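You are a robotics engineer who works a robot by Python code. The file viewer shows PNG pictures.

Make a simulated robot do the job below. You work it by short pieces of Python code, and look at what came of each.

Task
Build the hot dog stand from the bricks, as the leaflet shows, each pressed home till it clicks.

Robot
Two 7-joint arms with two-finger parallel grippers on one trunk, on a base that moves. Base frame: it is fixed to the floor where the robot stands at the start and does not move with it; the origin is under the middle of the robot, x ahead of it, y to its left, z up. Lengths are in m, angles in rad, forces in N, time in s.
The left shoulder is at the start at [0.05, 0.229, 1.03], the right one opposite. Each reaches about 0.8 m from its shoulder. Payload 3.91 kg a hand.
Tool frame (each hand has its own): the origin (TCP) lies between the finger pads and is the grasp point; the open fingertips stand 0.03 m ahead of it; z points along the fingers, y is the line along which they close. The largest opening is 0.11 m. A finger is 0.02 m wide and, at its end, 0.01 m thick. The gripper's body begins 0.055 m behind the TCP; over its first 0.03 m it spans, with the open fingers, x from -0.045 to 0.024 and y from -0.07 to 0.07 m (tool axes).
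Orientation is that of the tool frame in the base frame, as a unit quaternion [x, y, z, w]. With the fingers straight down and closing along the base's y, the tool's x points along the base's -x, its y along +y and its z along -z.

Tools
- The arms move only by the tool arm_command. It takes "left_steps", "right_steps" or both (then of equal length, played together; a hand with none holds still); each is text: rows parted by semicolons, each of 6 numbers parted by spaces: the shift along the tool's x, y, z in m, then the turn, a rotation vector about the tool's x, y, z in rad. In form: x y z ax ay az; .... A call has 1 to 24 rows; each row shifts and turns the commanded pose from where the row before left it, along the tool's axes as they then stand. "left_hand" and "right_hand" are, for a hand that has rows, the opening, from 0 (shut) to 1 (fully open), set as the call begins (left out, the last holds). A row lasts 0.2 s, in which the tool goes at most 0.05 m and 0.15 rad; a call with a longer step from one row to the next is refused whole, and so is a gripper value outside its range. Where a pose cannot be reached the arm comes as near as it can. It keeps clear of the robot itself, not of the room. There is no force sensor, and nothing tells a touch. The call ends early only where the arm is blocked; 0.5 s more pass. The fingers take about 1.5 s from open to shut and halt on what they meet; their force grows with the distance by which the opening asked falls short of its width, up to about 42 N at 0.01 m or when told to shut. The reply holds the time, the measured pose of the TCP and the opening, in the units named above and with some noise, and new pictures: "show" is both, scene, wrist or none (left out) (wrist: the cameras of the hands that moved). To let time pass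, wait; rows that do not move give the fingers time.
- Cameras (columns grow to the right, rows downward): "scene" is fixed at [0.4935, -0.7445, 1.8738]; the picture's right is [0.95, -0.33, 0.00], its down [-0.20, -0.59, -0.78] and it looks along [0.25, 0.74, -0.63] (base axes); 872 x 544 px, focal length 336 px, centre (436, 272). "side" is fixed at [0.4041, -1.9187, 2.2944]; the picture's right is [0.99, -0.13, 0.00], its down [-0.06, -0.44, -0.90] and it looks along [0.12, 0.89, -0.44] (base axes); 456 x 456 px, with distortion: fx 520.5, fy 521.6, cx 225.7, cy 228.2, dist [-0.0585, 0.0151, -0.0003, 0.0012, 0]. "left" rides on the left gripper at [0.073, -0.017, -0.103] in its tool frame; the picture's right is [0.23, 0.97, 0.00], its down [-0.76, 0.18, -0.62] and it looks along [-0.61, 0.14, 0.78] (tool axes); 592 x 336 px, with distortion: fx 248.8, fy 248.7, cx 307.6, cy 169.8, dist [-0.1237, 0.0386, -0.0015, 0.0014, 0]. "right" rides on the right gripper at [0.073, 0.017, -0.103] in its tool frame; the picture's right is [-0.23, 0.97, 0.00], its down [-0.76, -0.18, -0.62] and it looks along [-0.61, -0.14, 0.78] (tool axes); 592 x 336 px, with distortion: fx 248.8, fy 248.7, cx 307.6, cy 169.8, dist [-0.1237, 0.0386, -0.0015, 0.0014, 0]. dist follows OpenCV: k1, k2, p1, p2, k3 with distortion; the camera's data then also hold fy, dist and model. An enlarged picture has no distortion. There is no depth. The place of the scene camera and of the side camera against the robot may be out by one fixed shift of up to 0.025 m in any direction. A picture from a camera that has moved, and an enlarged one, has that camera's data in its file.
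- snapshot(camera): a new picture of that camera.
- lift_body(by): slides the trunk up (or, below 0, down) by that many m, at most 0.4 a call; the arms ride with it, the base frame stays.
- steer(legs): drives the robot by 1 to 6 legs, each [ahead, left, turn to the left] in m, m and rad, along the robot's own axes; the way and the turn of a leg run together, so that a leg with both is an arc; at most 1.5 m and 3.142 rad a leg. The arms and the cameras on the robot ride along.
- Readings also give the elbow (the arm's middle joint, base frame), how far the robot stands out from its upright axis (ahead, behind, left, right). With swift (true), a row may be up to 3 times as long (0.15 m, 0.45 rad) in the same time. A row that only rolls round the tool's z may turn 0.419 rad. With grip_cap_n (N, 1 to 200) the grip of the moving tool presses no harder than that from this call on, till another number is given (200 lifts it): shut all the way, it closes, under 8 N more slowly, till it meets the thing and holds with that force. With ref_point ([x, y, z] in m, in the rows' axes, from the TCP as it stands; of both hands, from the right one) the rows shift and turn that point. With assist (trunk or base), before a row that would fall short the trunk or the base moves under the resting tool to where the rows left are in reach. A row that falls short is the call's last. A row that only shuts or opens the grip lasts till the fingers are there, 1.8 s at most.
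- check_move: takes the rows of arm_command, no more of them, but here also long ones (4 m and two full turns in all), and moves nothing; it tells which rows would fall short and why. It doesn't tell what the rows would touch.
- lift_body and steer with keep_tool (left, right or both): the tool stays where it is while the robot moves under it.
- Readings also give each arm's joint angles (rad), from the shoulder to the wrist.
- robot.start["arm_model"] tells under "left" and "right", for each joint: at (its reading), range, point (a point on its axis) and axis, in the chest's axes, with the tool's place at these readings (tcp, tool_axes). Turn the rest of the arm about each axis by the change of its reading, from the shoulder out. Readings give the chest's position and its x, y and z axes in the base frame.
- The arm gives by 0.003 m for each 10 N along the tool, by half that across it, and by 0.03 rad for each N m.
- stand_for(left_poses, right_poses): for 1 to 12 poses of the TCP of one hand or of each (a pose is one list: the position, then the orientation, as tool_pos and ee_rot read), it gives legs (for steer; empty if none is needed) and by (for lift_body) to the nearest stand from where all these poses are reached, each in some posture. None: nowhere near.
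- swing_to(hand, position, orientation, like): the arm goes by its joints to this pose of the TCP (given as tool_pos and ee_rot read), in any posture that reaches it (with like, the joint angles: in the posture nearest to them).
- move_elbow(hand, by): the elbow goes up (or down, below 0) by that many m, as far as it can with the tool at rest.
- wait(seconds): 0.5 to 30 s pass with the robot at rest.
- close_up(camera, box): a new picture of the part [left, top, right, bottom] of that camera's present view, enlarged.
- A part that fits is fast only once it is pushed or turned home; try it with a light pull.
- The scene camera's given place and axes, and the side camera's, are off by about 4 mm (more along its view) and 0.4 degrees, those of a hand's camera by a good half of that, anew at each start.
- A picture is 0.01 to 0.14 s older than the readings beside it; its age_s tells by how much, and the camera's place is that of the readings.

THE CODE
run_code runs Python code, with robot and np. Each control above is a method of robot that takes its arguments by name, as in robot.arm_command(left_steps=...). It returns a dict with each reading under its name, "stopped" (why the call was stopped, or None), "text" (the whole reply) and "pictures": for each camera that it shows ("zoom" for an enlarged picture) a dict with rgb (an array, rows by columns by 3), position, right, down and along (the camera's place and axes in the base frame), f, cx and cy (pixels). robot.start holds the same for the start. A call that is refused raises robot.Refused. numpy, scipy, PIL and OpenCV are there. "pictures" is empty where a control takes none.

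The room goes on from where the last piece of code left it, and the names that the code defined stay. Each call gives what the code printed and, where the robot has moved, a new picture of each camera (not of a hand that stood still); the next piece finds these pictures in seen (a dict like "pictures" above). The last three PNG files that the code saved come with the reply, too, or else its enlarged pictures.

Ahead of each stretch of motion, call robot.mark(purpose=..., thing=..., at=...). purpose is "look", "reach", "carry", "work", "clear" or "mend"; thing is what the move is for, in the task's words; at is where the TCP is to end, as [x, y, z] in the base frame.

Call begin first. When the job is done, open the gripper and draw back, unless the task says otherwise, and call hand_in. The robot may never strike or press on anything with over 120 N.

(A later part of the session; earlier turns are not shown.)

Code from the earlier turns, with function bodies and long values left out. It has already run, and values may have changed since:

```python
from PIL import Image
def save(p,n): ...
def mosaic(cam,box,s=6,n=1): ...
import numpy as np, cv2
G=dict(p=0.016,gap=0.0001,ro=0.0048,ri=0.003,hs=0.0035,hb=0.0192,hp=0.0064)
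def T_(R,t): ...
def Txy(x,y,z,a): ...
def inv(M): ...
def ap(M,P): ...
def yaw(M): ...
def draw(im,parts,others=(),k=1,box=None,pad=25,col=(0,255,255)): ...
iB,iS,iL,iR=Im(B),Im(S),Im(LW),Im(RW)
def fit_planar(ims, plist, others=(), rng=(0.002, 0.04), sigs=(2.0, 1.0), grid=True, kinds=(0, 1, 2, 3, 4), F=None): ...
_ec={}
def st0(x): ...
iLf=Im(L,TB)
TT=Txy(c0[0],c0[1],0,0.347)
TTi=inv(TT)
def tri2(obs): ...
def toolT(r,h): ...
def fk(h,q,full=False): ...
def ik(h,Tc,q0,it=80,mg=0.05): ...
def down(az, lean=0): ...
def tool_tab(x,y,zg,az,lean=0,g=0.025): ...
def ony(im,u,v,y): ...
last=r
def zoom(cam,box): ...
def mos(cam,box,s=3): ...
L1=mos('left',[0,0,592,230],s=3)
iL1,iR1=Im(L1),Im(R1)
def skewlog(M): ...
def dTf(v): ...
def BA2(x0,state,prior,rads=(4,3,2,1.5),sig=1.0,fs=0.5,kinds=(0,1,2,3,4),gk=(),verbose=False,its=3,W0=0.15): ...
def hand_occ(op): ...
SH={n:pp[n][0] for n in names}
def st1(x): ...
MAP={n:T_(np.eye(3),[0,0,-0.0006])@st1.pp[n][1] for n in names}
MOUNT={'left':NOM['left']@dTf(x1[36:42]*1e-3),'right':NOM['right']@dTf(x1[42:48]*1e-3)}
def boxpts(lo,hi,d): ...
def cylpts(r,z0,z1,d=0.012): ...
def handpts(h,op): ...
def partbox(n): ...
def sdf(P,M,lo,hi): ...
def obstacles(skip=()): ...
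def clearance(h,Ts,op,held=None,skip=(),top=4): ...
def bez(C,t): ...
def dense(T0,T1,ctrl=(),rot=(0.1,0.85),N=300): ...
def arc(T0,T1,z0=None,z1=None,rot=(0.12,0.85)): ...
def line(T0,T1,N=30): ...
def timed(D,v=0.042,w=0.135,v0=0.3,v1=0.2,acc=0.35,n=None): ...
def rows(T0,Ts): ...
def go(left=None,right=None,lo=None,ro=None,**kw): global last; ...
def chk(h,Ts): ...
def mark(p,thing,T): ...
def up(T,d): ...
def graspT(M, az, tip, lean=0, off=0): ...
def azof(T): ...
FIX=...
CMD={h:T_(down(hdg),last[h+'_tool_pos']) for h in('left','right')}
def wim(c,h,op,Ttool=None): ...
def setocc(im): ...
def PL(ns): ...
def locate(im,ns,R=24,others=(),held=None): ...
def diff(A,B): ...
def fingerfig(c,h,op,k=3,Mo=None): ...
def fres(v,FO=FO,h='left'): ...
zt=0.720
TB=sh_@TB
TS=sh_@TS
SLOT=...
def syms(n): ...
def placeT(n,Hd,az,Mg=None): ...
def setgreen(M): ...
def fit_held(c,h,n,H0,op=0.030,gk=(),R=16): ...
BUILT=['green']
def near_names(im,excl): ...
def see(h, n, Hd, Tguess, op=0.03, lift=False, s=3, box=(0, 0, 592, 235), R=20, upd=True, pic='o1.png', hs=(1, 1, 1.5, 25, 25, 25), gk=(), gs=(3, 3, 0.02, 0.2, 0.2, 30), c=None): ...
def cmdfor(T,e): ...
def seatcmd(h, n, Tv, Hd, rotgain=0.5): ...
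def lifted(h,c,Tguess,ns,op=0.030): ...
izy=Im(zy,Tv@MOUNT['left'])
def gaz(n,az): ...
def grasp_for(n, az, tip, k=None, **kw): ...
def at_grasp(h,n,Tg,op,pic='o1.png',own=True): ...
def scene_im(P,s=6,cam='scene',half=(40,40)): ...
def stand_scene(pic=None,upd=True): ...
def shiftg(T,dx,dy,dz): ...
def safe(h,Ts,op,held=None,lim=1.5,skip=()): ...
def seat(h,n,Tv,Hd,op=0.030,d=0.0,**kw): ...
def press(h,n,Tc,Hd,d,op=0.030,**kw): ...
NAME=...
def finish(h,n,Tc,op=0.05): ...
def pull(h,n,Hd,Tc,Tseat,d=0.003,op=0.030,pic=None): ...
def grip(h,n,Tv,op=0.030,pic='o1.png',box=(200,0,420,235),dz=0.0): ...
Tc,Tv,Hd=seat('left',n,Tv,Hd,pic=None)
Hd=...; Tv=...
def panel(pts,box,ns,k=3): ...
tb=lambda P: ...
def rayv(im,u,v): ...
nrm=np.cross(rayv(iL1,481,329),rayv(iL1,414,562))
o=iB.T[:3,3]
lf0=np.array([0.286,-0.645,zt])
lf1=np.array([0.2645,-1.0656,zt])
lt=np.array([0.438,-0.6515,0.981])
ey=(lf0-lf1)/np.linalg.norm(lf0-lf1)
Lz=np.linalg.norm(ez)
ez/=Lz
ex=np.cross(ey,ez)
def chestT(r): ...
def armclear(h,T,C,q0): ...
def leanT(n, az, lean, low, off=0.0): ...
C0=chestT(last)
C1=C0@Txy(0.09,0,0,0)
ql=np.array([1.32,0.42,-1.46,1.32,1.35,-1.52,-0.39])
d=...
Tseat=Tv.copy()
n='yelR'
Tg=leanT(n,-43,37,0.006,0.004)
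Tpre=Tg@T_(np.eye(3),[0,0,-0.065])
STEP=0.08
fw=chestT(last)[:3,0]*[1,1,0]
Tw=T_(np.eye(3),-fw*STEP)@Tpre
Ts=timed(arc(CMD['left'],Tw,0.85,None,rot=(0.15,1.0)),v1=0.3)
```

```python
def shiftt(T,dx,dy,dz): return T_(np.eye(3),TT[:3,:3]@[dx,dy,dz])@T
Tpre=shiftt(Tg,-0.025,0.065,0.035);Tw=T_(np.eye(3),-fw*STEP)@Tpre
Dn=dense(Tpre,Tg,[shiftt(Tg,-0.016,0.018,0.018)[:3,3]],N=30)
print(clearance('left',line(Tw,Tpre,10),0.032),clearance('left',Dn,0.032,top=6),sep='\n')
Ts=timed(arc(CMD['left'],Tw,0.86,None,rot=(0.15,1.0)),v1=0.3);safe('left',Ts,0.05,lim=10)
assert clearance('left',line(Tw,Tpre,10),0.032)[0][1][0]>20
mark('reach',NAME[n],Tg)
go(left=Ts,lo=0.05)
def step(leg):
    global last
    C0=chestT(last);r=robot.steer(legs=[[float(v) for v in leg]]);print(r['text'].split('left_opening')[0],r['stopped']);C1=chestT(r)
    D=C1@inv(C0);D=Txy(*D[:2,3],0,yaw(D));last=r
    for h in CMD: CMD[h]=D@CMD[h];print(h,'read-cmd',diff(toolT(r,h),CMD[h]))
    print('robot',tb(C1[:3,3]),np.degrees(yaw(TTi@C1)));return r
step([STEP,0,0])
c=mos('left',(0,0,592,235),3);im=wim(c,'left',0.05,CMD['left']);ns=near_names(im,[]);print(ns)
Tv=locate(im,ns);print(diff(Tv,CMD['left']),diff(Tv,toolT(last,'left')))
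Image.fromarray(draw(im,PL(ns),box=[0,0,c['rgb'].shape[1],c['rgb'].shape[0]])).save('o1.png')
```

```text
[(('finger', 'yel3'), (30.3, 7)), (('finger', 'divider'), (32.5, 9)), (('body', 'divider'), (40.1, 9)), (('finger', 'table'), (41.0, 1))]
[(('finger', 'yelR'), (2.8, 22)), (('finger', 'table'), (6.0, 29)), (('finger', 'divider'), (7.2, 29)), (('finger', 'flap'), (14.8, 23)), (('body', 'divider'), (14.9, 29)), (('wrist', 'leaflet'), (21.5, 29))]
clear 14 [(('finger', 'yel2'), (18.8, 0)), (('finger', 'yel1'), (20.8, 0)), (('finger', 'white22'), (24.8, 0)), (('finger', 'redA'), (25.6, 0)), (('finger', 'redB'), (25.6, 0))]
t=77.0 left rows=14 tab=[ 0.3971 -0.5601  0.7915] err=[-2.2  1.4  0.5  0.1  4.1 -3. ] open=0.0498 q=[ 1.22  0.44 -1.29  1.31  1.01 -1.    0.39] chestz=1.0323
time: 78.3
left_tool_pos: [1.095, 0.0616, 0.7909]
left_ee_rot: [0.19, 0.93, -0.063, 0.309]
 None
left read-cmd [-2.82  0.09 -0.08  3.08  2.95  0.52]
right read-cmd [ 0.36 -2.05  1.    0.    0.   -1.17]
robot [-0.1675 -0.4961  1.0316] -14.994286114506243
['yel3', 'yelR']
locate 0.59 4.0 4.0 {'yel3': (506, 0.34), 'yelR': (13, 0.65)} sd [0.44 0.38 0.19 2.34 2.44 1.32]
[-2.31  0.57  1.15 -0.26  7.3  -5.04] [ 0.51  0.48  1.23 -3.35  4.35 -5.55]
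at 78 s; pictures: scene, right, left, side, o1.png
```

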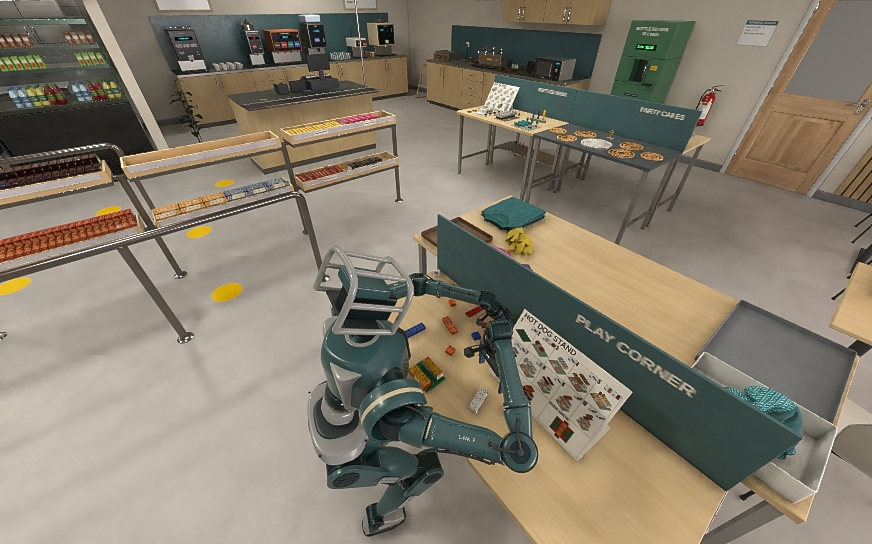

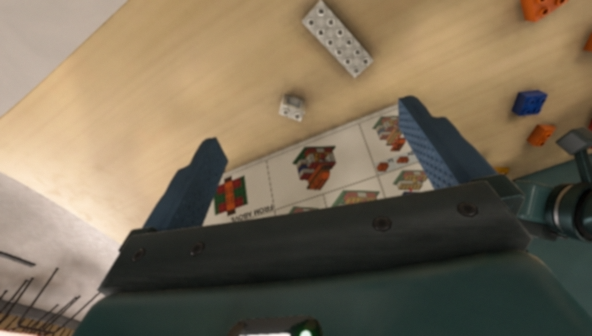

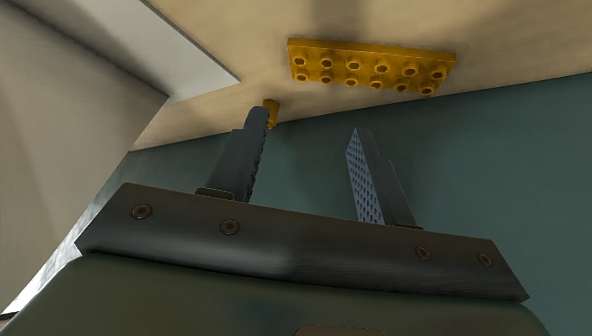

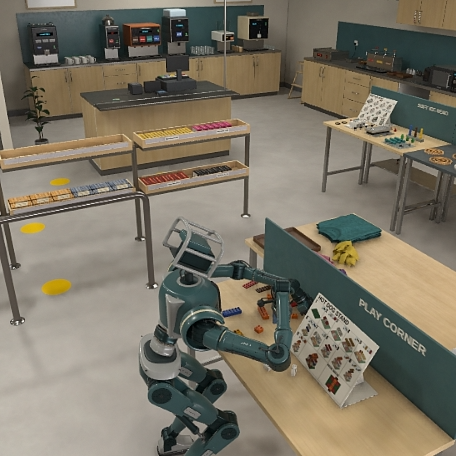

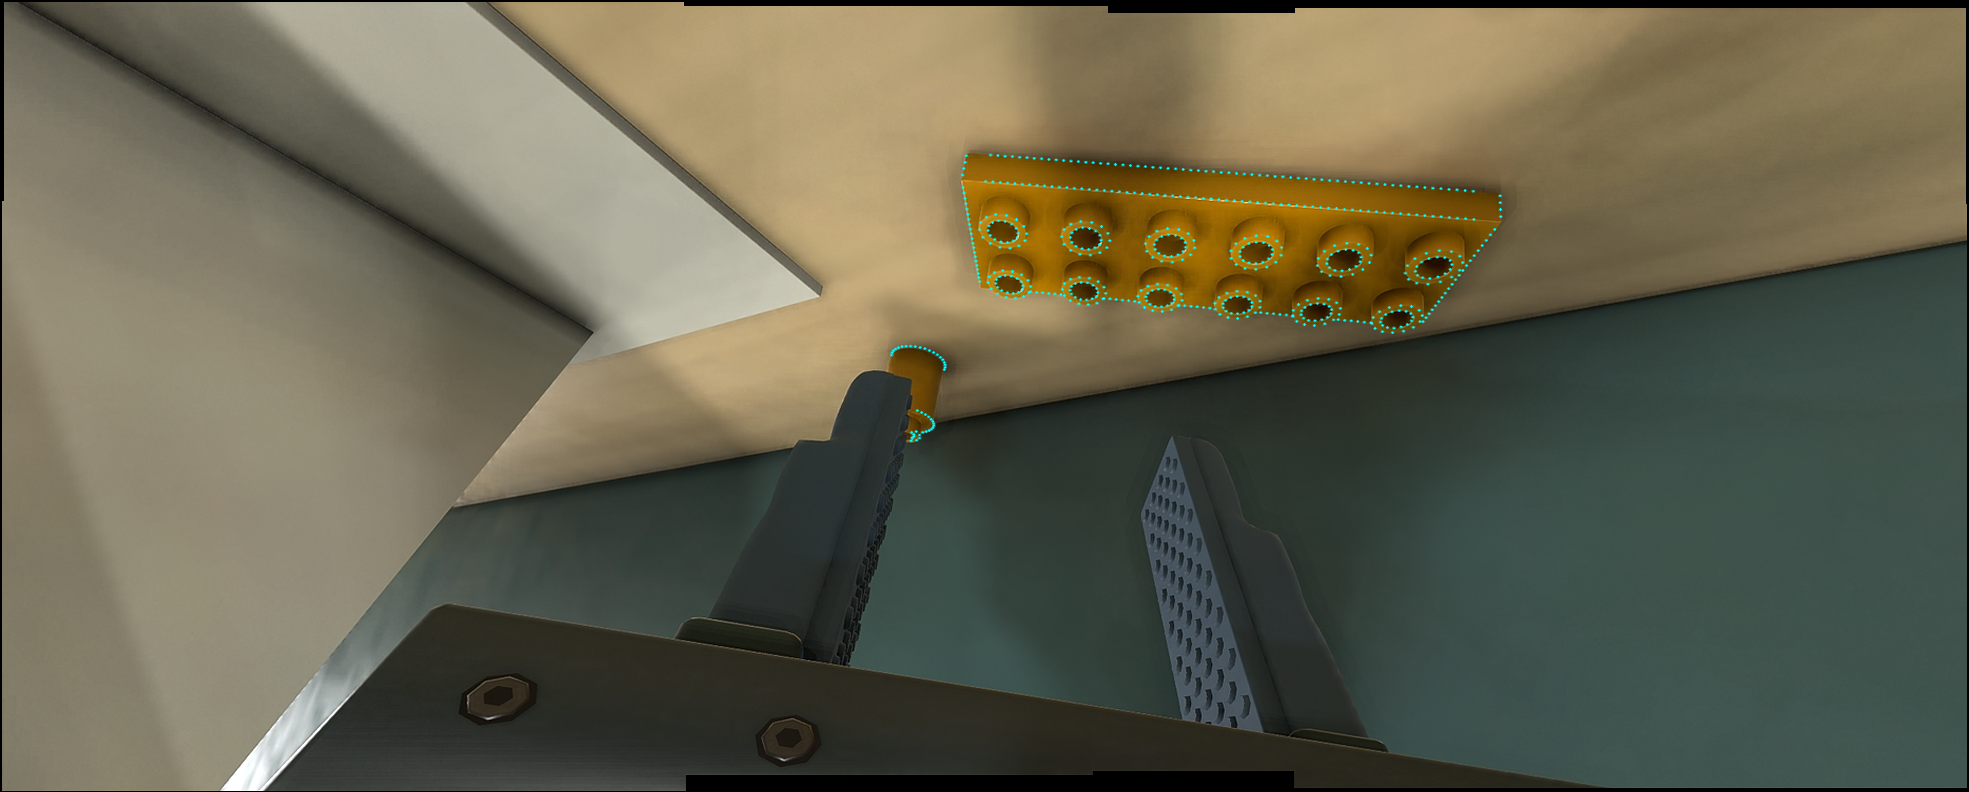

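```python
print('divider',tb(im.onz(700,463,zt)),tb(im.onz(1000,410,zt)),tb(im.onz(1500,322,zt)),'strut',tb(im.onz(594,332,zt+0.003)),tb(im.onz(10,4,zt+0.003)),'flap',tb(im.onz(822,296,zt+0.003)))
Wm,s=fit_planar([im],PL(['yelR']),rng=(0.002,0.001),sigs=(2,1));print(s,tb(MAP['yelR'][:3,3]),tb((Wm@MAP['yelR'])[:3,3]))
MAP['yelR']=Txy(*(Wm@MAP['yelR'])[:2,3],zt,yaw(TT)+np.radians(-43))
Tg=leanT(n,-43,37,0.006,0.004)
CMD['left']=T_(CMD['left'][:3,:3],Tv[:3,3])
Ts=timed(dense(CMD['left'],Tg,[shiftt(Tg,-0.02,0.02,0.02)[:3,3]]*2),v=0.025,v1=0.15)
safe('left',Ts,0.030,lim=4)
go(left=Ts,lo=0.030)
c=mos('left',(0,0,592,235),3);im=wim(c,'left',0.030,Tg)
Tv=locate(im,['yel3','yelR']);print(diff(Tv,Tg),diff(Tv,toolT(last,'left')))
Image.fromarray(draw(im,PL(['yel3','yelR']),box=[500,0,c['rgb'].shape[1],c['rgb'].shape[0]])).save('o1.png')
```

```text
divider [ 0.5446 -0.8133  0.72  ] [ 0.5452 -0.6509  0.72  ] [ 0.5459 -0.5156  0.72  ] strut [ 0.4612 -0.7404  0.723 ] [ 0.3533 -0.7376  0.723 ] flap [ 0.4758 -0.6569  0.723 ]
0.5833600175349879 [ 0.5118 -0.6568  0.72  ] [ 0.5124 -0.6579  0.72  ]
clear 6 [(('finger', 'table'), (6.0, 14)), (('finger', 'yelR'), (6.4, 8)), (('finger', 'divider'), (7.3, 14)), (('body', 'divider'), (14.3, 14)), (('finger', 'flap'), (15.0, 9))]
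t=80.0 left rows=6 tab=[ 0.5031 -0.6481  0.7552] err=[ 0.9  0.2 -0.8 -1.5  2.8 -1. ] open=0.0294 q=[ 1.22  0.14 -1.29  0.87  1.02 -0.89  0.25] chestz=1.0316
locate 0.56 8.0 0.0 {'yel3': (356, 0.28), 'yelR': (56, 0.42)} sd [0.13 0.16 0.09 1.28 1.21 0.89]
[-0.77 -0.73  0.28 -0.34  7.5  -5.45] [-1.71 -0.92  1.06  1.14  4.73 -4.47]
at 80 s; pictures: scene, left, side, o1.png
```

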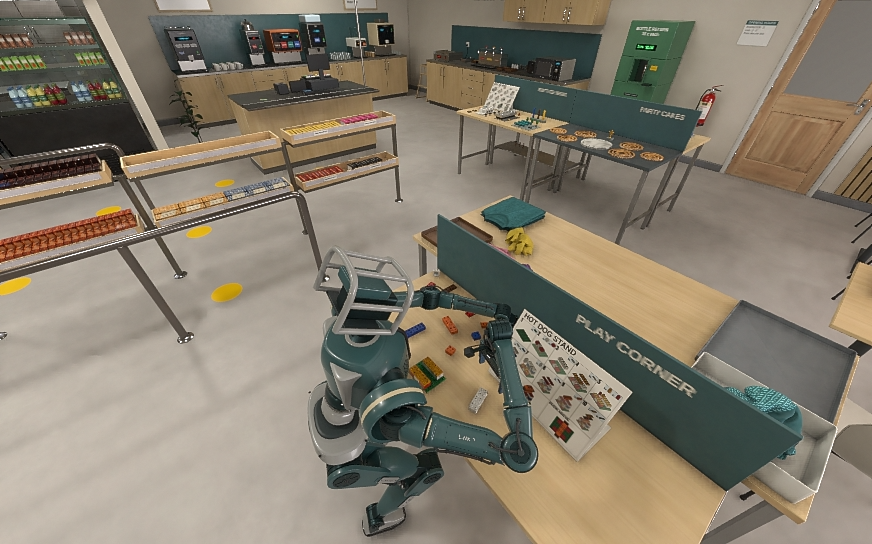

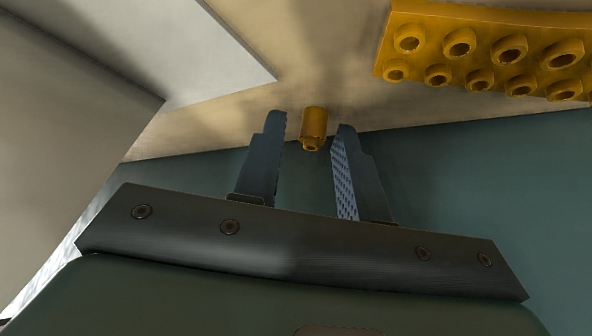

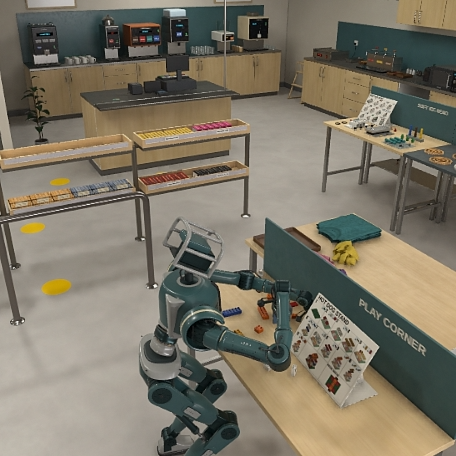

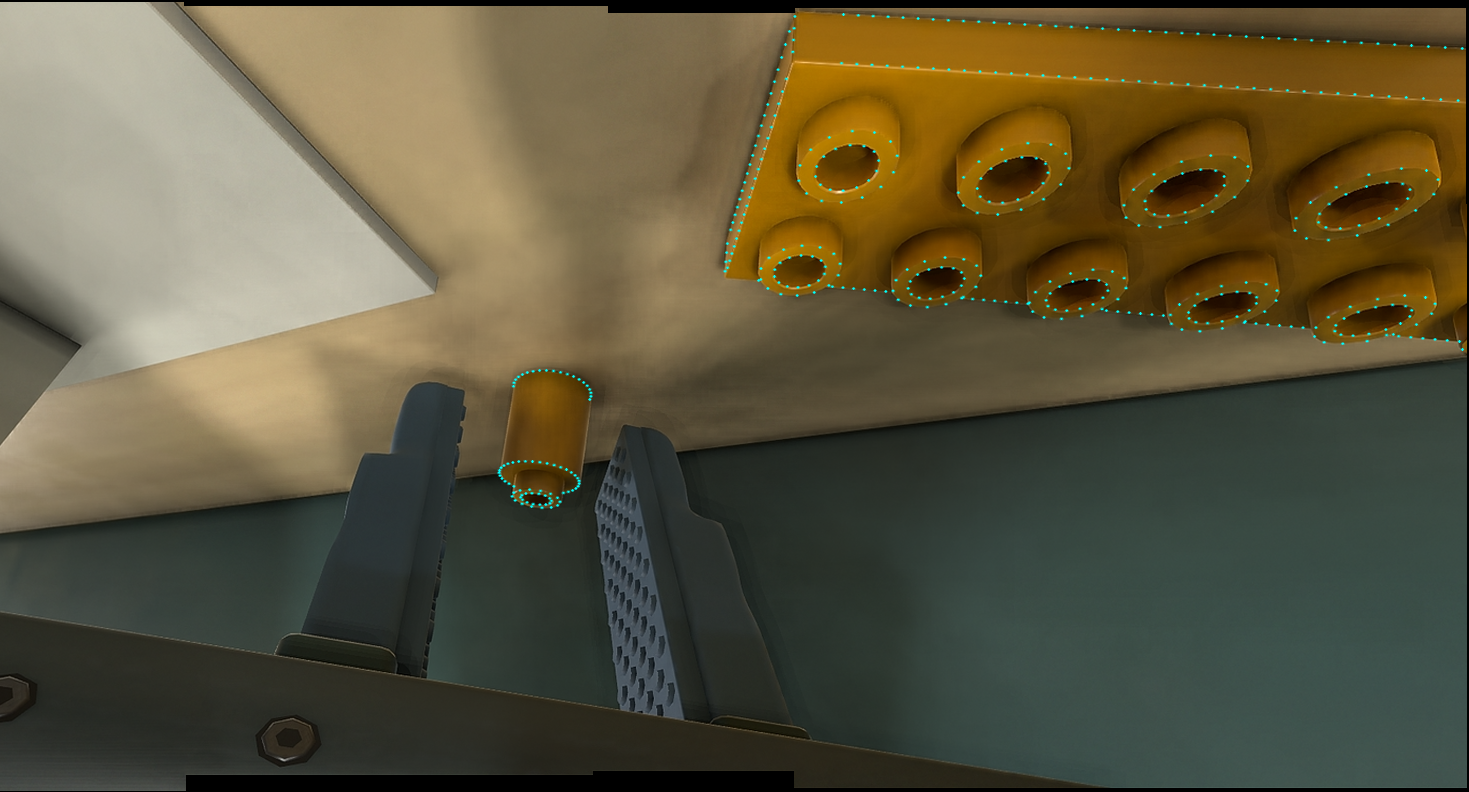

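```python
z6=mos('left',(265,90,365,170),6);i6=wim(z6,'left',0.03,Tv);x,cov=BA2(np.zeros(2),lambda x:[(i6,Tv@MOUNT['left'],[(SH[n],MAP[n]@Txy(x[0]*1e-3,x[1]*1e-3,0,0))],[])],lambda x:x/2,rads=(4,3,2,1.5));print(x,BA2.stats)
MAP[n]=MAP[n]@Txy(x[0]*1e-3,x[1]*1e-3,0,0);H0=inv(Tv)@MAP[n];print(H0[:3,3])
Tn=CMD['left']@T_(np.eye(3),[0,H0[1,3]+0.0002,0]);Tv2=Tv@T_(np.eye(3),[0,H0[1,3]+0.0002,0])
go(left=[Tn],lo=0.0,grip_cap_n=20)
print(last['left_opening'])
c=mos('left',(0,0,592,235),3);im=wim(c,'left',0.015,Tv2);Tv=locate(im,['yel3']);print(diff(Tv,Tv2))
z6=mos('left',(265,90,365,170),6);i6=wim(z6,'left',0.015,Tv);save(z6,'o2.png')
x,cov=BA2(np.zeros(6),lambda x:[(i6,Tv@MOUNT['left'],[(SH[n],MAP[n]@dTf(x*1e-3))],[])],lambda x:x/np.array([2,2,0.3,40,40,1]),rads=(6,4,3,2,1.5));print(x,np.sqrt(np.diag(cov)),BA2.stats)
Hd=inv(Tv)@MAP[n]@dTf(x*1e-3);print(Hd)
Image.fromarray(draw(i6,[(SH[n],Tv@Hd)],k=3,pad=50)).save('o1.png')
```

```text
[-0.0718  0.1514] {(0, 0): (64, 0.51)}
[0.0104 0.0015 0.0375]
t=81.1 left rows=1 tab=[ 0.5025 -0.6483  0.7556] err=[-0.8 -1.2 -0.4  0.7  1.4 -2.2] open=0.015 q=[ 1.22  0.15 -1.29  0.86  1.02 -0.88  0.24] chestz=1.0316
0.015
locate 0.59 -6.0 4.0 {'yel3': (380, 0.31)} sd [0.16 0.18 0.14 1.85 1.63 1.08]
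[ 0.43  0.62 -0.66  0.09 -1.18 -0.14]
[ 0.1474  0.8458  0.0236 -3.2356 -6.7642  0.    ] [ 0.4999  0.1761  0.2236  9.6382 15.0426  1.    ] {(0, 0): (57, 0.55)}
[[-0.8053  0.0037 -0.5928  0.0098]
 [ 0.0056  1.     -0.0013 -0.0001]
 [ 0.5928 -0.0043 -0.8053  0.0371]
 [ 0.      0.      0.      1.    ]]
at 81 s; pictures: scene, left, side, o2.png, o1.png
```

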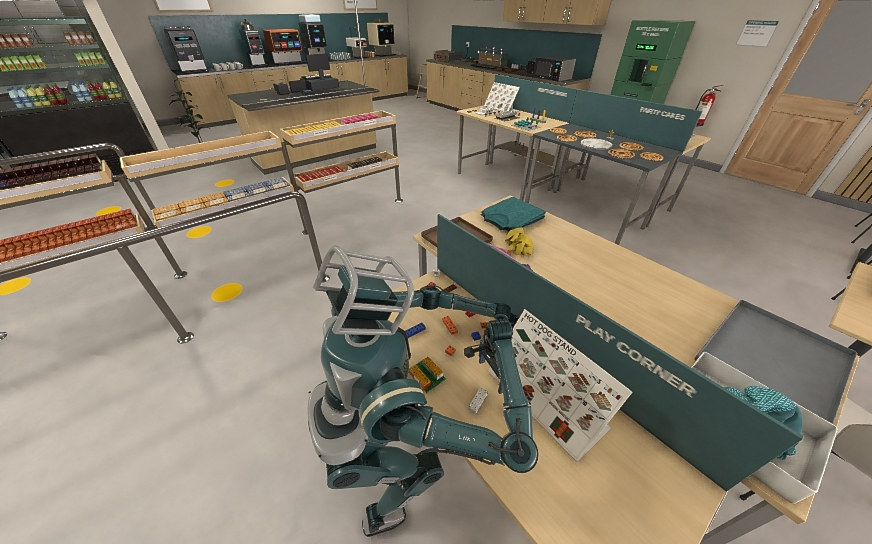

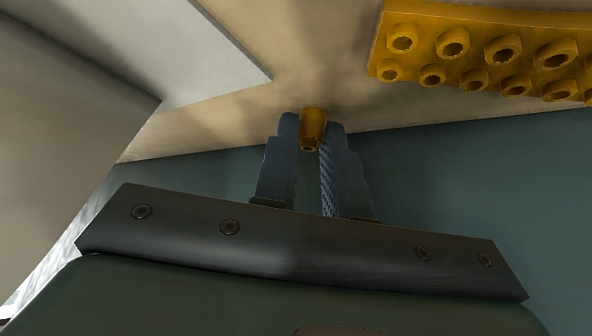

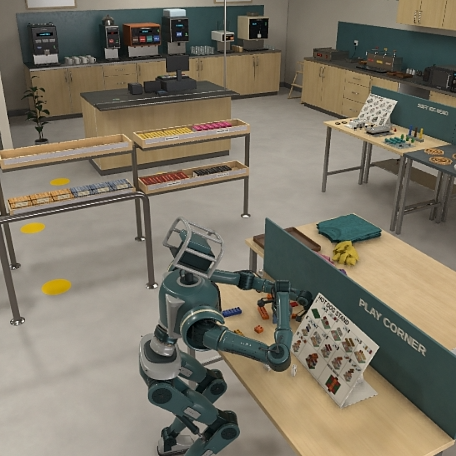

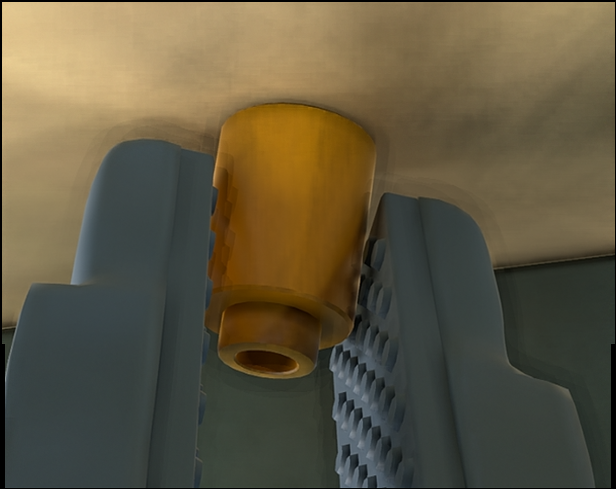

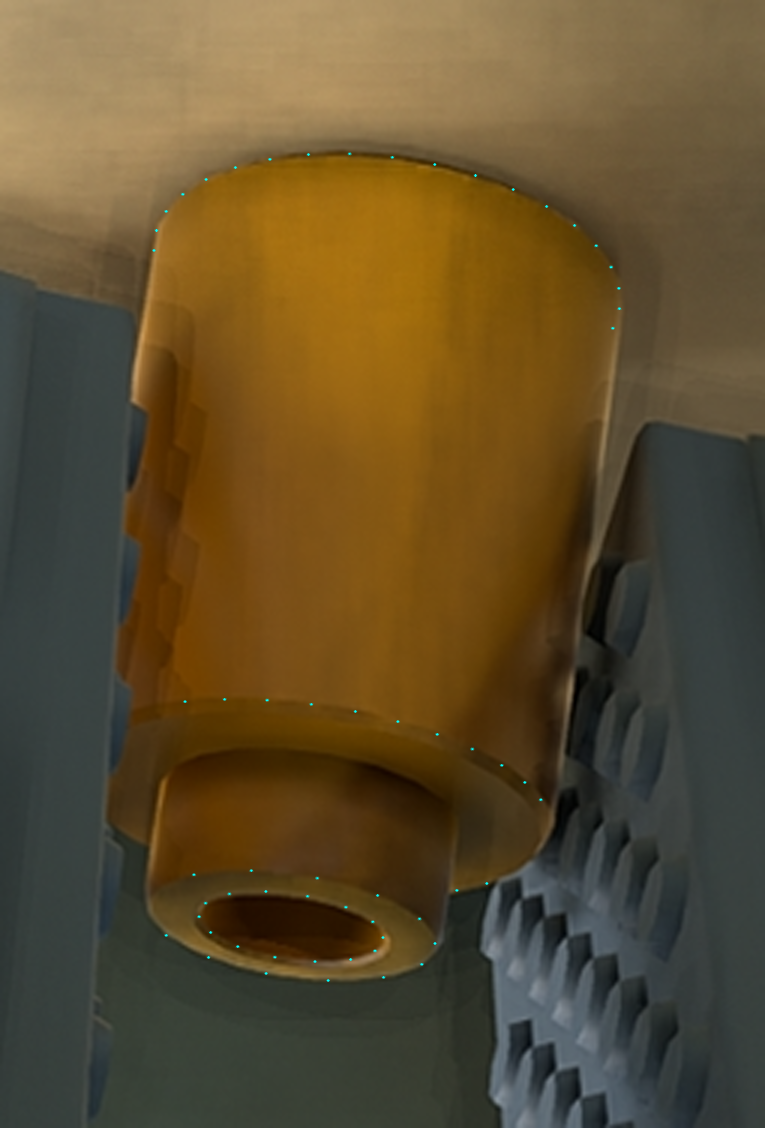

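```python
def placeR(n,Hd,az):
    S0=SLOT[n];T=MAP['green']@S0@inv(Hd);SLOT[n]=S0@Txy(0,0,0,np.radians(az-azof(T)));return MAP['green']@SLOT[n]@inv(Hd)
stand_scene()
Tp=placeR(n,Hd,-105);print(azof(Tp),tb(Tp[:3,3]));print(clearance('left',[Tp],0.015,(n,Hd),top=6),clearance('left',[Tp],0.03,(n,Hd),top=3))
Thi=up(Tp,0.03);Tw=T_(np.eye(3),fw*STEP)@Thi
T0=CMD['left']
D=dense(T0,Tw,[shiftt(T0,-0.005,0.012,0.05)[:3,3],shiftt(T0,-0.04,0.16,0.07)[:3,3],shiftt(T0,-0.12,0.22,0.09)[:3,3],shiftt(Tw,0.05,0.03,0.03)[:3,3]],rot=(0.35,1.0))
Ts=timed(D,v0=0.15,acc=0.25,v1=0.3);safe('left',Ts,0.015,(n,Hd),lim=3)
print(clearance('left',line(Tw,Thi,10),0.015,(n,Hd)))
print([ (k,v) for k,v in clearance('left',D[::4],0.015,(n,Hd),top=40) if k[1] in('leaflet','divider')])
print(armclear('left',Tw,chestT(last),np.array(last['left_joint angles'])),armclear('left',Tp,T_(np.eye(3),-fw*STEP)@chestT(last),np.array(last['left_joint angles'])))
```

```text
stand by scene camera [-0.73 -0.12  0.94] {'green': (511, 0.26), 'white22': (57, 0.35), 'redB': (117, 0.2), 'redA': (66, 0.25), 'white1': (205, 0.32), 'yel1': (432, 0.42), 'yel2': (428, 0.31)}
-104.99999999999999 [ 0.0619 -0.4997  0.7877]
[(('held', 'yel2'), (-4.3, 0)), (('finger', 'yel2'), (1.3, 0)), (('held', 'redB'), (2.1, 0)), (('held', 'white22'), (2.1, 0)), (('finger', 'white22'), (7.7, 0)), (('finger', 'redB'), (12.2, 0))] [(('held', 'yel2'), (-4.3, 0)), (('finger', 'yel2'), (1.3, 0)), (('held', 'redB'), (2.1, 0))]
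clear 15 [(('finger', 'divider'), (14.6, 0)), (('held', 'table'), (15.2, 0)), (('body', 'divider'), (16.5, 0)), (('finger', 'table'), (20.9, 0)), (('held', 'divider'), (23.8, 0))]
[(('held', 'yel1'), (25.7, 1)), (('held', 'yel2'), (25.7, 9)), (('finger', 'yel1'), (31.3, 3)), (('finger', 'yel2'), (31.3, 9))]
[(('finger', 'divider'), (11.3, 0)), (('body', 'divider'), (13.1, 0)), (('held', 'divider'), (20.5, 0)), (('wrist', 'leaflet'), (22.0, 0)), (('body', 'leaflet'), (28.0, 9)), (('wrist', 'divider'), (59.1, 0)), (('cam', 'leaflet'), (62.5, 0))]
(array([ 1.1104,  0.9059, -1.3318,  2.3705,  1.3904, -1.0528, -0.1797]), 0.0001878446050856137, np.float64(0.26661611302648425), [(('upper', 'table'), 164)]) (array([ 1.0554,  0.9051, -1.3878,  2.3399,  1.3122, -0.9991, -0.2097]), 0.00012665888563513937, np.float64(0.27502375823326797), [(('fore', 'redR'), 147)])
at 81 s; pictures: scene, side, 728_zoom.png
```

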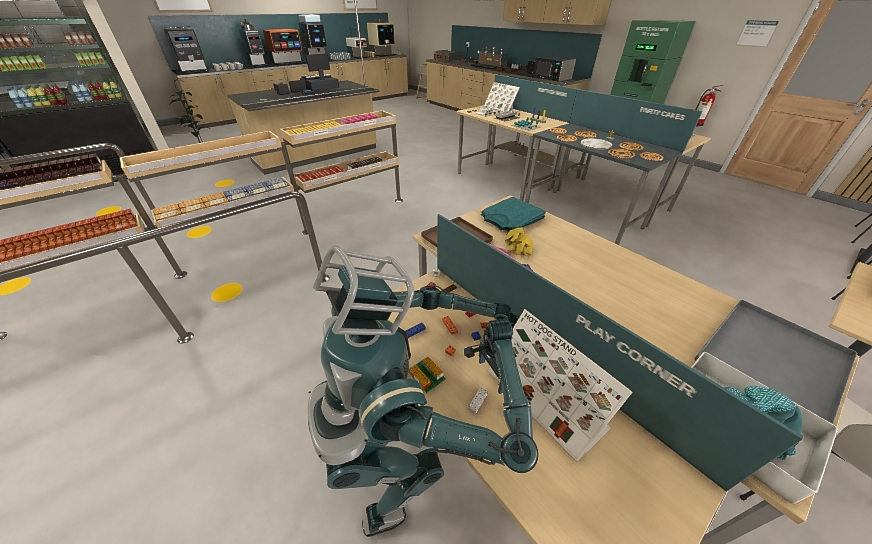

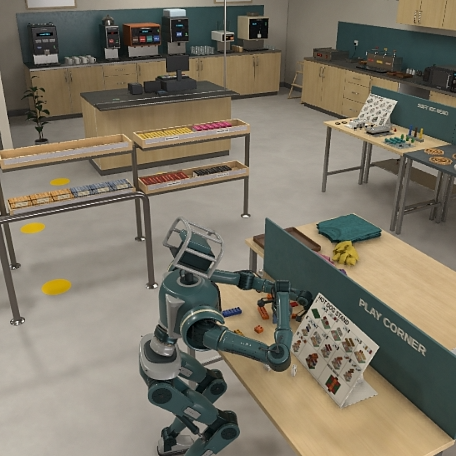

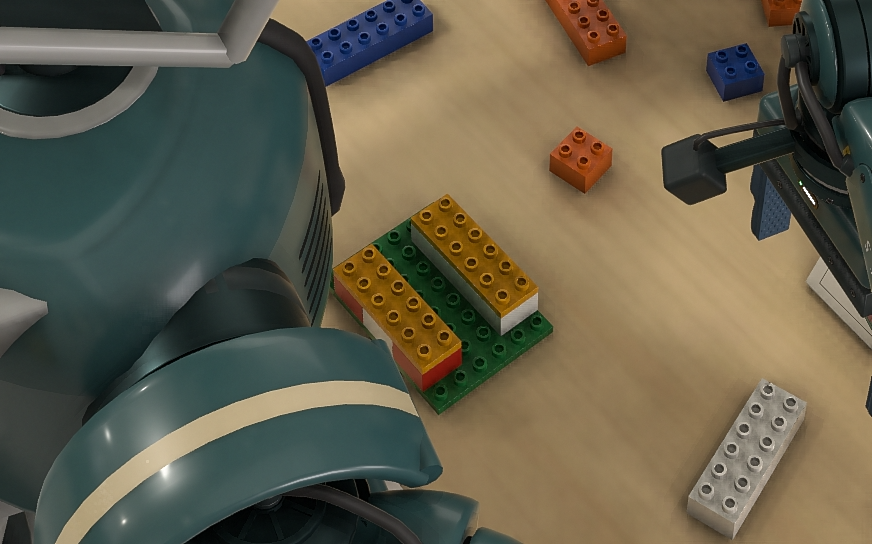

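```python
mark('carry',NAME[n],Tp)
go(left=Ts)
step([-STEP,0,0])
Tv,Hd2=see('left',n,Hd,CMD['left'],op=0.015,hs=(0.2,0.2,0.2,10,10,1),pic='o1.png')
i6=wim(mos('left',(265,90,365,170),6),'left',0.015,np.eye(4))
x,cov=BA2(np.zeros(6),lambda x:[(i6,MOUNT['left'],[(SH[n],Hd@dTf(x*1e-3))],[])],lambda x:x/np.array([.4,.4,0.4,40,40,1]),rads=(6,4,3,2,1.5));print('in hand',x,BA2.stats)
Image.fromarray(draw(i6,[(SH[n],Hd)],k=2,pad=80)).save('o2.png')
```

```text
t=84.9 left rows=15 tab=[ 0.1394 -0.5215  0.818 ] err=[ 0.2 -1.1  0.3  2.   1.8 -0.6] open=0.0144 q=[ 1.08  0.9  -1.31  2.37  1.38 -1.07 -0.19] chestz=1.0333
time: 86.2
left_tool_pos: [0.6796, -0.0012, 0.8178]
left_ee_rot: [0.643, 0.7, -0.212, 0.228]
 None
left read-cmd [ 0.63  1.49  0.14  2.03  1.82 -0.59]
right read-cmd [ 1.31 -0.06  0.1   0.    0.   -1.17]
robot [-0.2457 -0.4758  1.033 ] -14.994286114506243
see 0.59 -10.0 0.0 0.72 1.0 1.0 {'green': (324, 0.37), 'white22': (64, 0.23), 'redB': (58, 0.27), 'redA': (33, 0.29), 'white1': (117, 0.26), 'yel1': (481, 0.33), 'yel2': (504, 0.21), 'yelR': (44, 0.31), 'white2': (414, 0.31), 'win2': (141, 0.39)}
 stand moved [-0.12 -0.78 -0.    0.   -0.01  1.51] sd [0.34 0.36 0.02 0.2  0.2  1.45] | vis-cmd [1.17 1.18 0.84 3.11 1.72 3.98] vis-read [ 0.54 -0.31  0.7   1.08 -0.11  4.56]
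 slip in hand [-0.02  0.12  0.12  1.41 -0.23 -0.  ] | PIECE-SEAT (table axes) [ 1.71 -0.05 30.93  2.53  0.41  2.46]
in hand [-0.0494  0.0377  0.0324 -1.3781 -1.6816  0.    ] {(0, 0): (49, 0.44)}
at 86 s; pictures: scene, right, left, side, o1.png, o2.png
```

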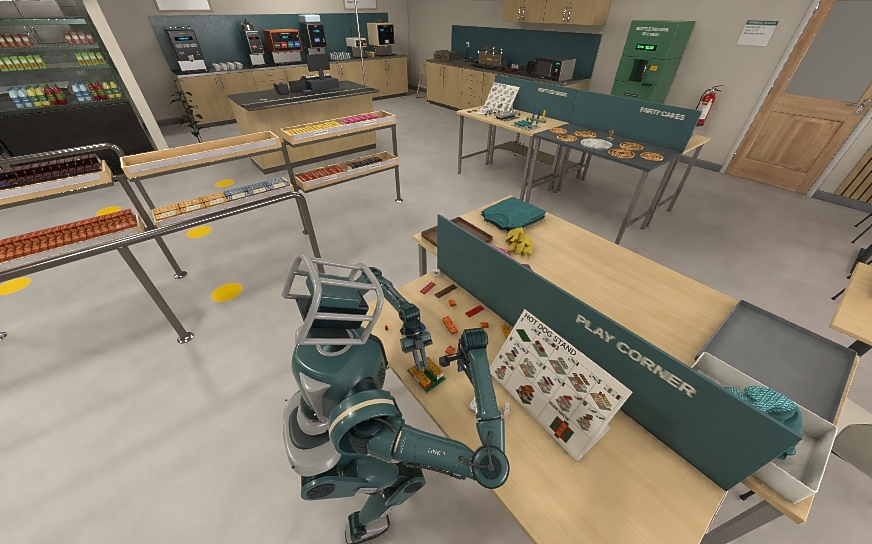

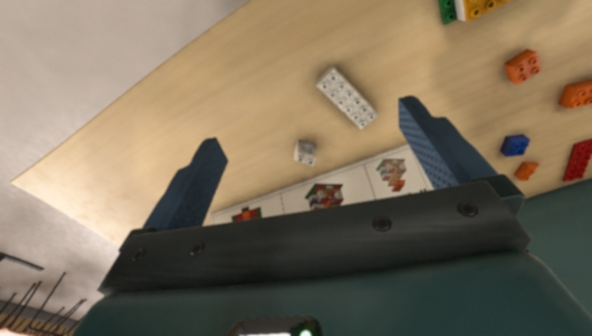

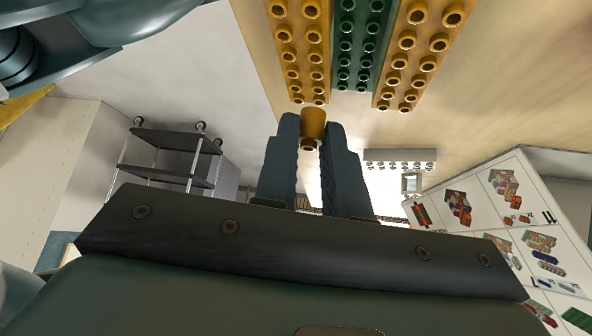

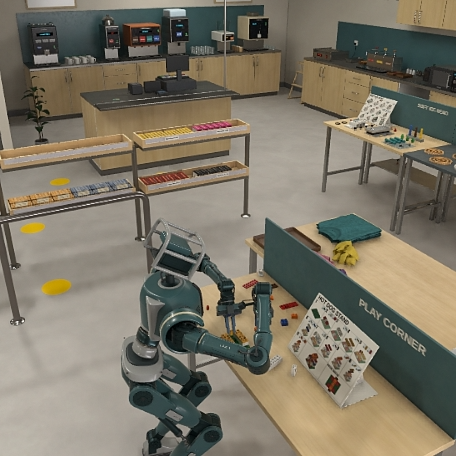

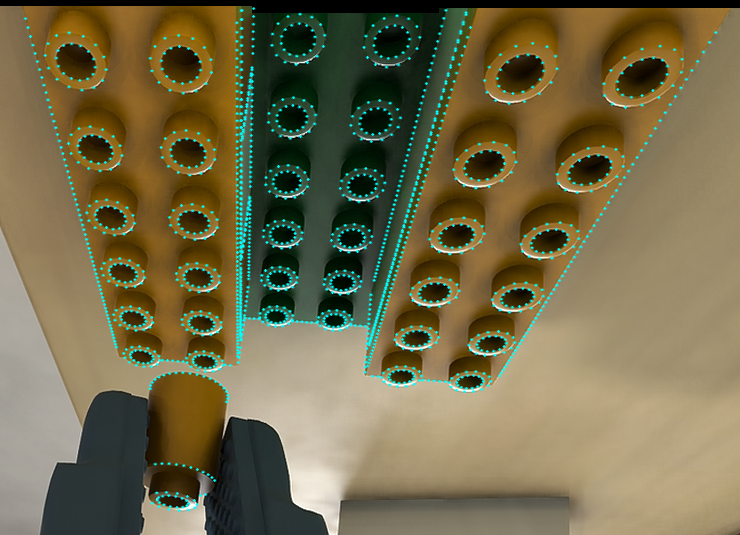

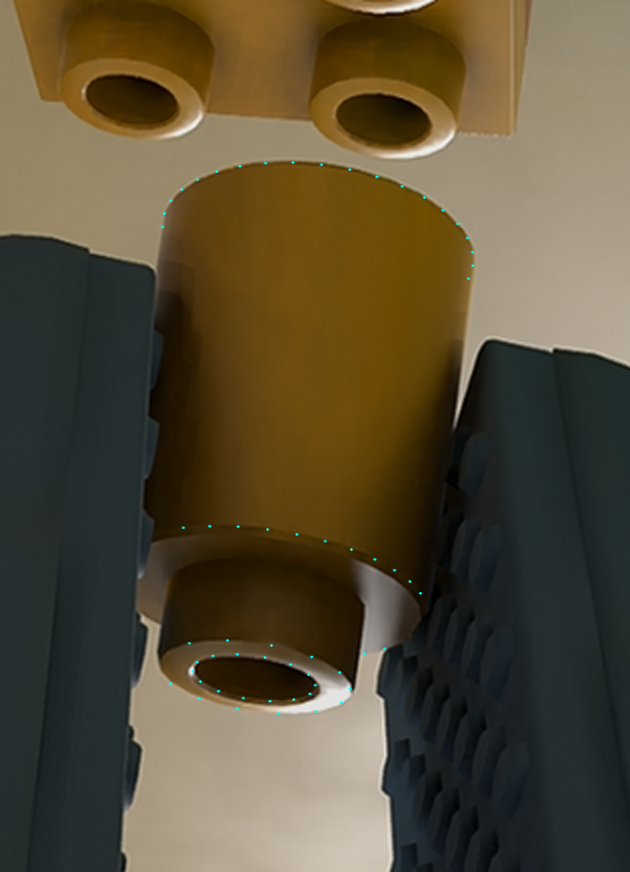

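```python
Tc=seatcmd('left',n,Tv,Hd);Tp=MAP['green']@SLOT[n]@inv(Hd)
go(left=timed(line(CMD['left'],up(Tc,0.007)),v=0.012))
Tv,Hd2=see('left',n,Hd,up(Tp,0.007),op=0.015,hs=(0.2,0.2,0.2,10,10,1),pic='o1.png')
ims=scene_im(MAP['green'][:3,3]+[0,0,0.04]);ims.occ=[(b,Tv) for b in hand_occ(0.015)];Mg=MAP['green'].copy()
x,cov=BA2(np.zeros(3),lambda x:[(ims,TB,[(SH[b],Mg@Txy(x[0]*1e-3,x[1]*1e-3,0,x[2]*1e-3)@SLOT[b]) for b in BUILT],[(SH[n],Tv@Hd)])],lambda x:x/np.array([3,3,30]),rads=(4,3,2,1.5));print(x)
Dg=Mg@Txy(x[0]*1e-3,x[1]*1e-3,0,x[2]*1e-3)@inv(Mg)
Image.fromarray(draw(ims,[(SH[n],Dg@Tv@Hd),(SH['yel2'],Dg@MAP['yel2'])],k=6)).save('o2.png')
```

```text
t=87.2 left rows=4 tab=[ 0.0608 -0.4989  0.7934] err=[ 0.9  1.9 -0.4  0.7  4.   2. ] open=0.0144 q=[ 1.03  0.9  -1.34  2.34  1.32 -1.03 -0.21] chestz=1.033
see 0.66 0.0 2.0 0.68 1.0 1.0 {'green': (368, 0.37), 'white22': (63, 0.28), 'redB': (52, 0.1), 'redA': (70, 0.27), 'white1': (158, 0.44), 'yel1': (523, 0.4), 'yel2': (390, 0.21), 'yelR': (49, 0.36), 'white2': (344, 0.35), 'win2': (121, 0.44)}
 stand moved [-0.04 -0.02  0.    0.   -0.01 -0.15] sd [0.4  0.41 0.02 0.2  0.2  1.54] | vis-cmd [1.25 1.37 0.82 4.17 2.77 5.24] vis-read [ 0.34 -0.5   1.26  3.44 -1.28  3.23]
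 slip in hand [-0.    0.16  0.13  0.83  0.18 -0.  ] | PIECE-SEAT (table axes) [0.23 0.14 7.1  2.59 1.06 2.65]
[ 0.141   0.7968 -1.4292]
at 87 s; pictures: scene, left, side, o1.png, o2.png
```

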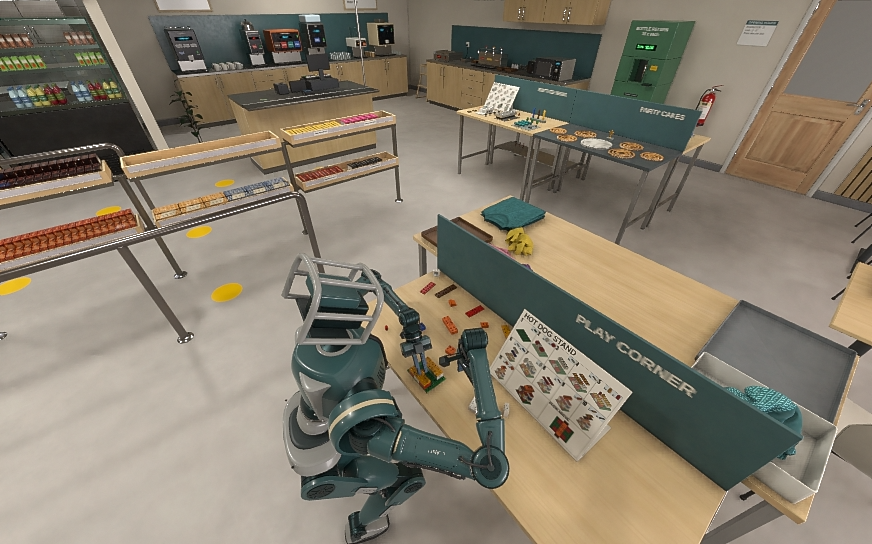

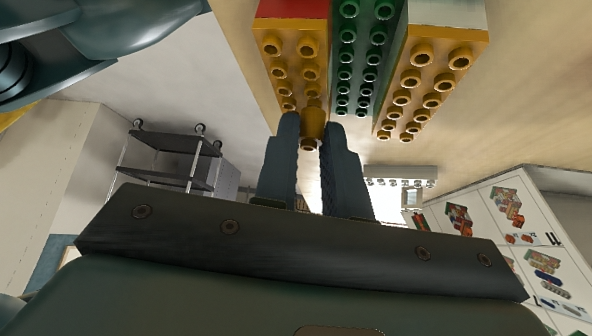

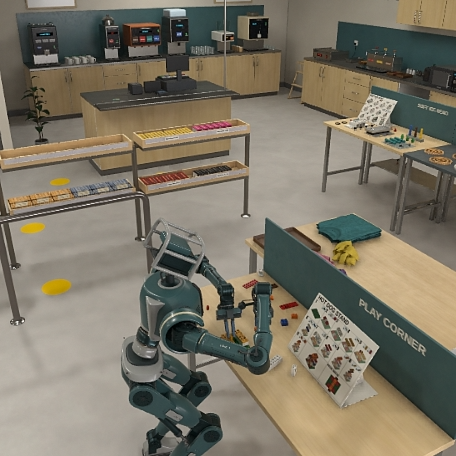

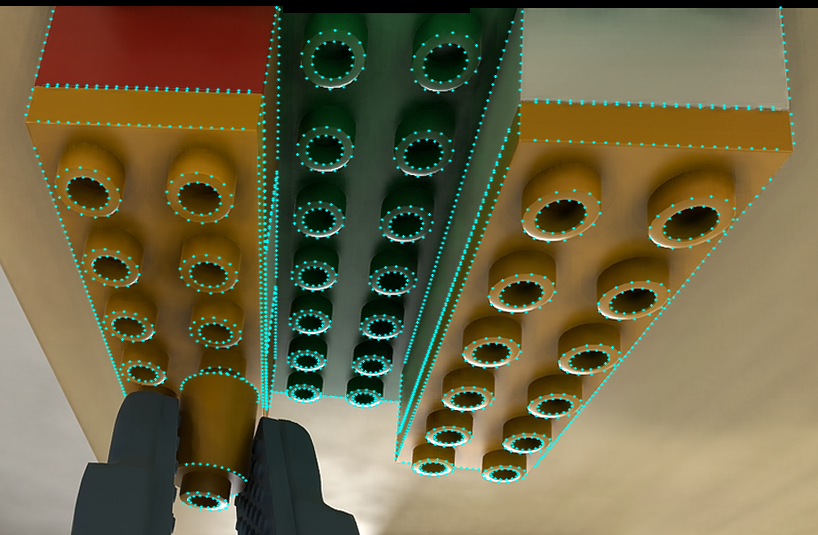

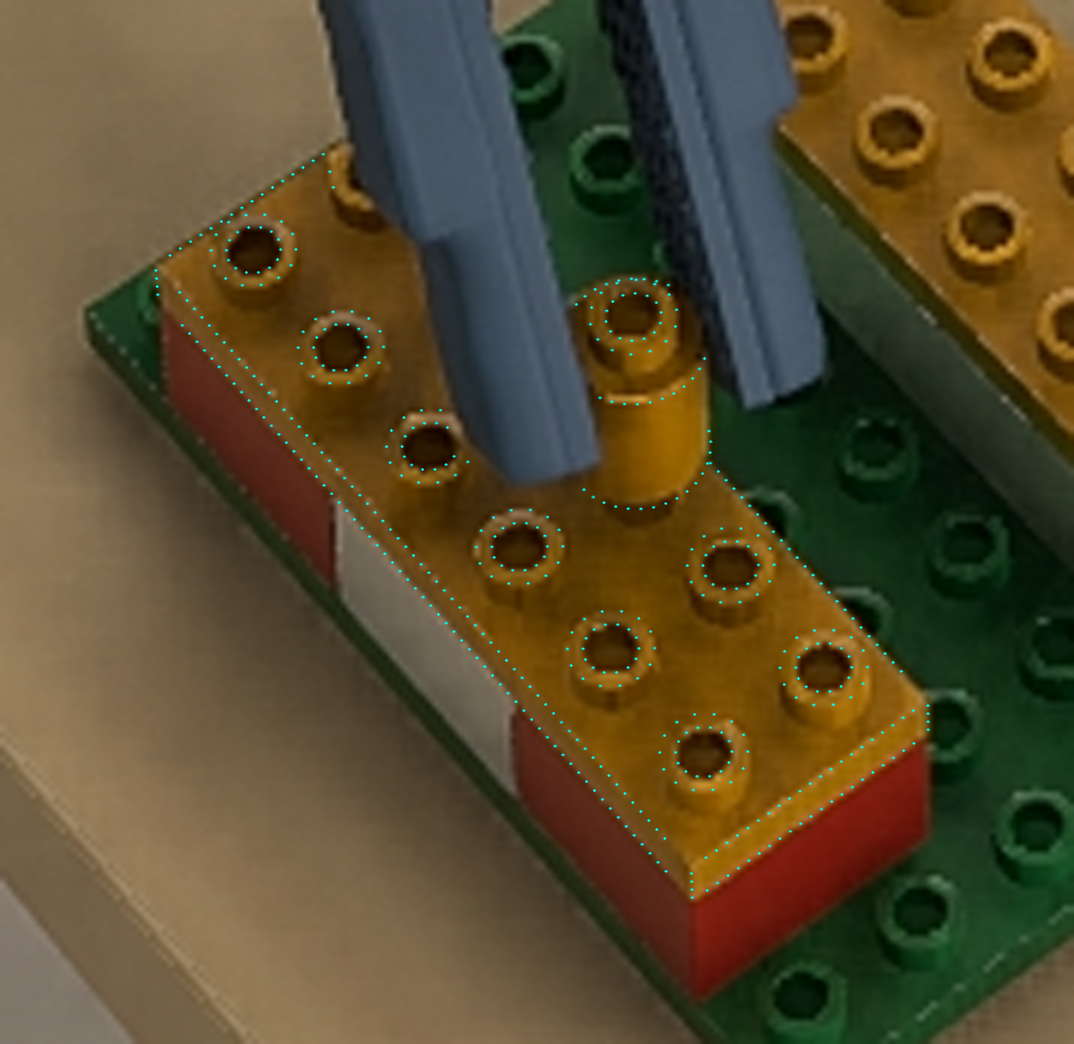

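```python
Tc=seatcmd('left',n,Tv,Hd,rotgain=0);Tp=MAP['green']@SLOT[n]@inv(Hd)
mark('work',NAME[n],Tp)
go(left=[up(Tc,0.0045),up(Tc,0.002),up(Tc,-0.0005),up(Tc,-0.003)])
Tv,Hd2=see('left',n,Hd,Tp,op=0.015,hs=(0.5,0.5,0.5,30,30,1),pic='o1.png')
ims=scene_im(MAP['green'][:3,3]+[0,0,0.04]);Image.fromarray(draw(ims,[(SH[n],Dg@MAP['green']@SLOT[n]),(SH['yel2'],Dg@MAP['yel2'])],k=6)).save('o2.png')
```

```text
t=88.4 left rows=4 tab=[ 0.0599 -0.4995  0.7875] err=[ 0.1  1.5  3.6 -4.9  1.1  2. ] open=0.0144 q=[ 1.01  0.9  -1.35  2.34  1.3  -1.01 -0.22] chestz=1.0349
see 0.65 2.0 0.0 0.58 1.0 1.0 {'green': (383, 0.36), 'white22': (63, 0.16), 'redB': (42, 0.18), 'redA': (97, 0.24), 'white1': (178, 0.36), 'yel1': (540, 0.42), 'yel2': (328, 0.29), 'yelR': (43, 0.41), 'white2': (323, 0.33), 'win2': (142, 0.36)}
 stand moved [-0.08 -0.03  0.    0.01 -0.   -0.79] sd [0.42 0.42 0.02 0.2  0.19 1.58] | vis-cmd [ 1.04  1.03  3.49 -2.16  1.41  4.22] vis-read [ 0.98 -0.51 -0.14  2.71  0.29  2.23]
 slip in hand [ 0.03  0.14  0.14 -0.86 -0.47 -0.  ] | PIECE-SEAT (table axes) [-0.01 -0.72 -0.1  -3.96  1.5   2.42]
at 88 s; pictures: scene, left, side, o1.png, o2.png
```

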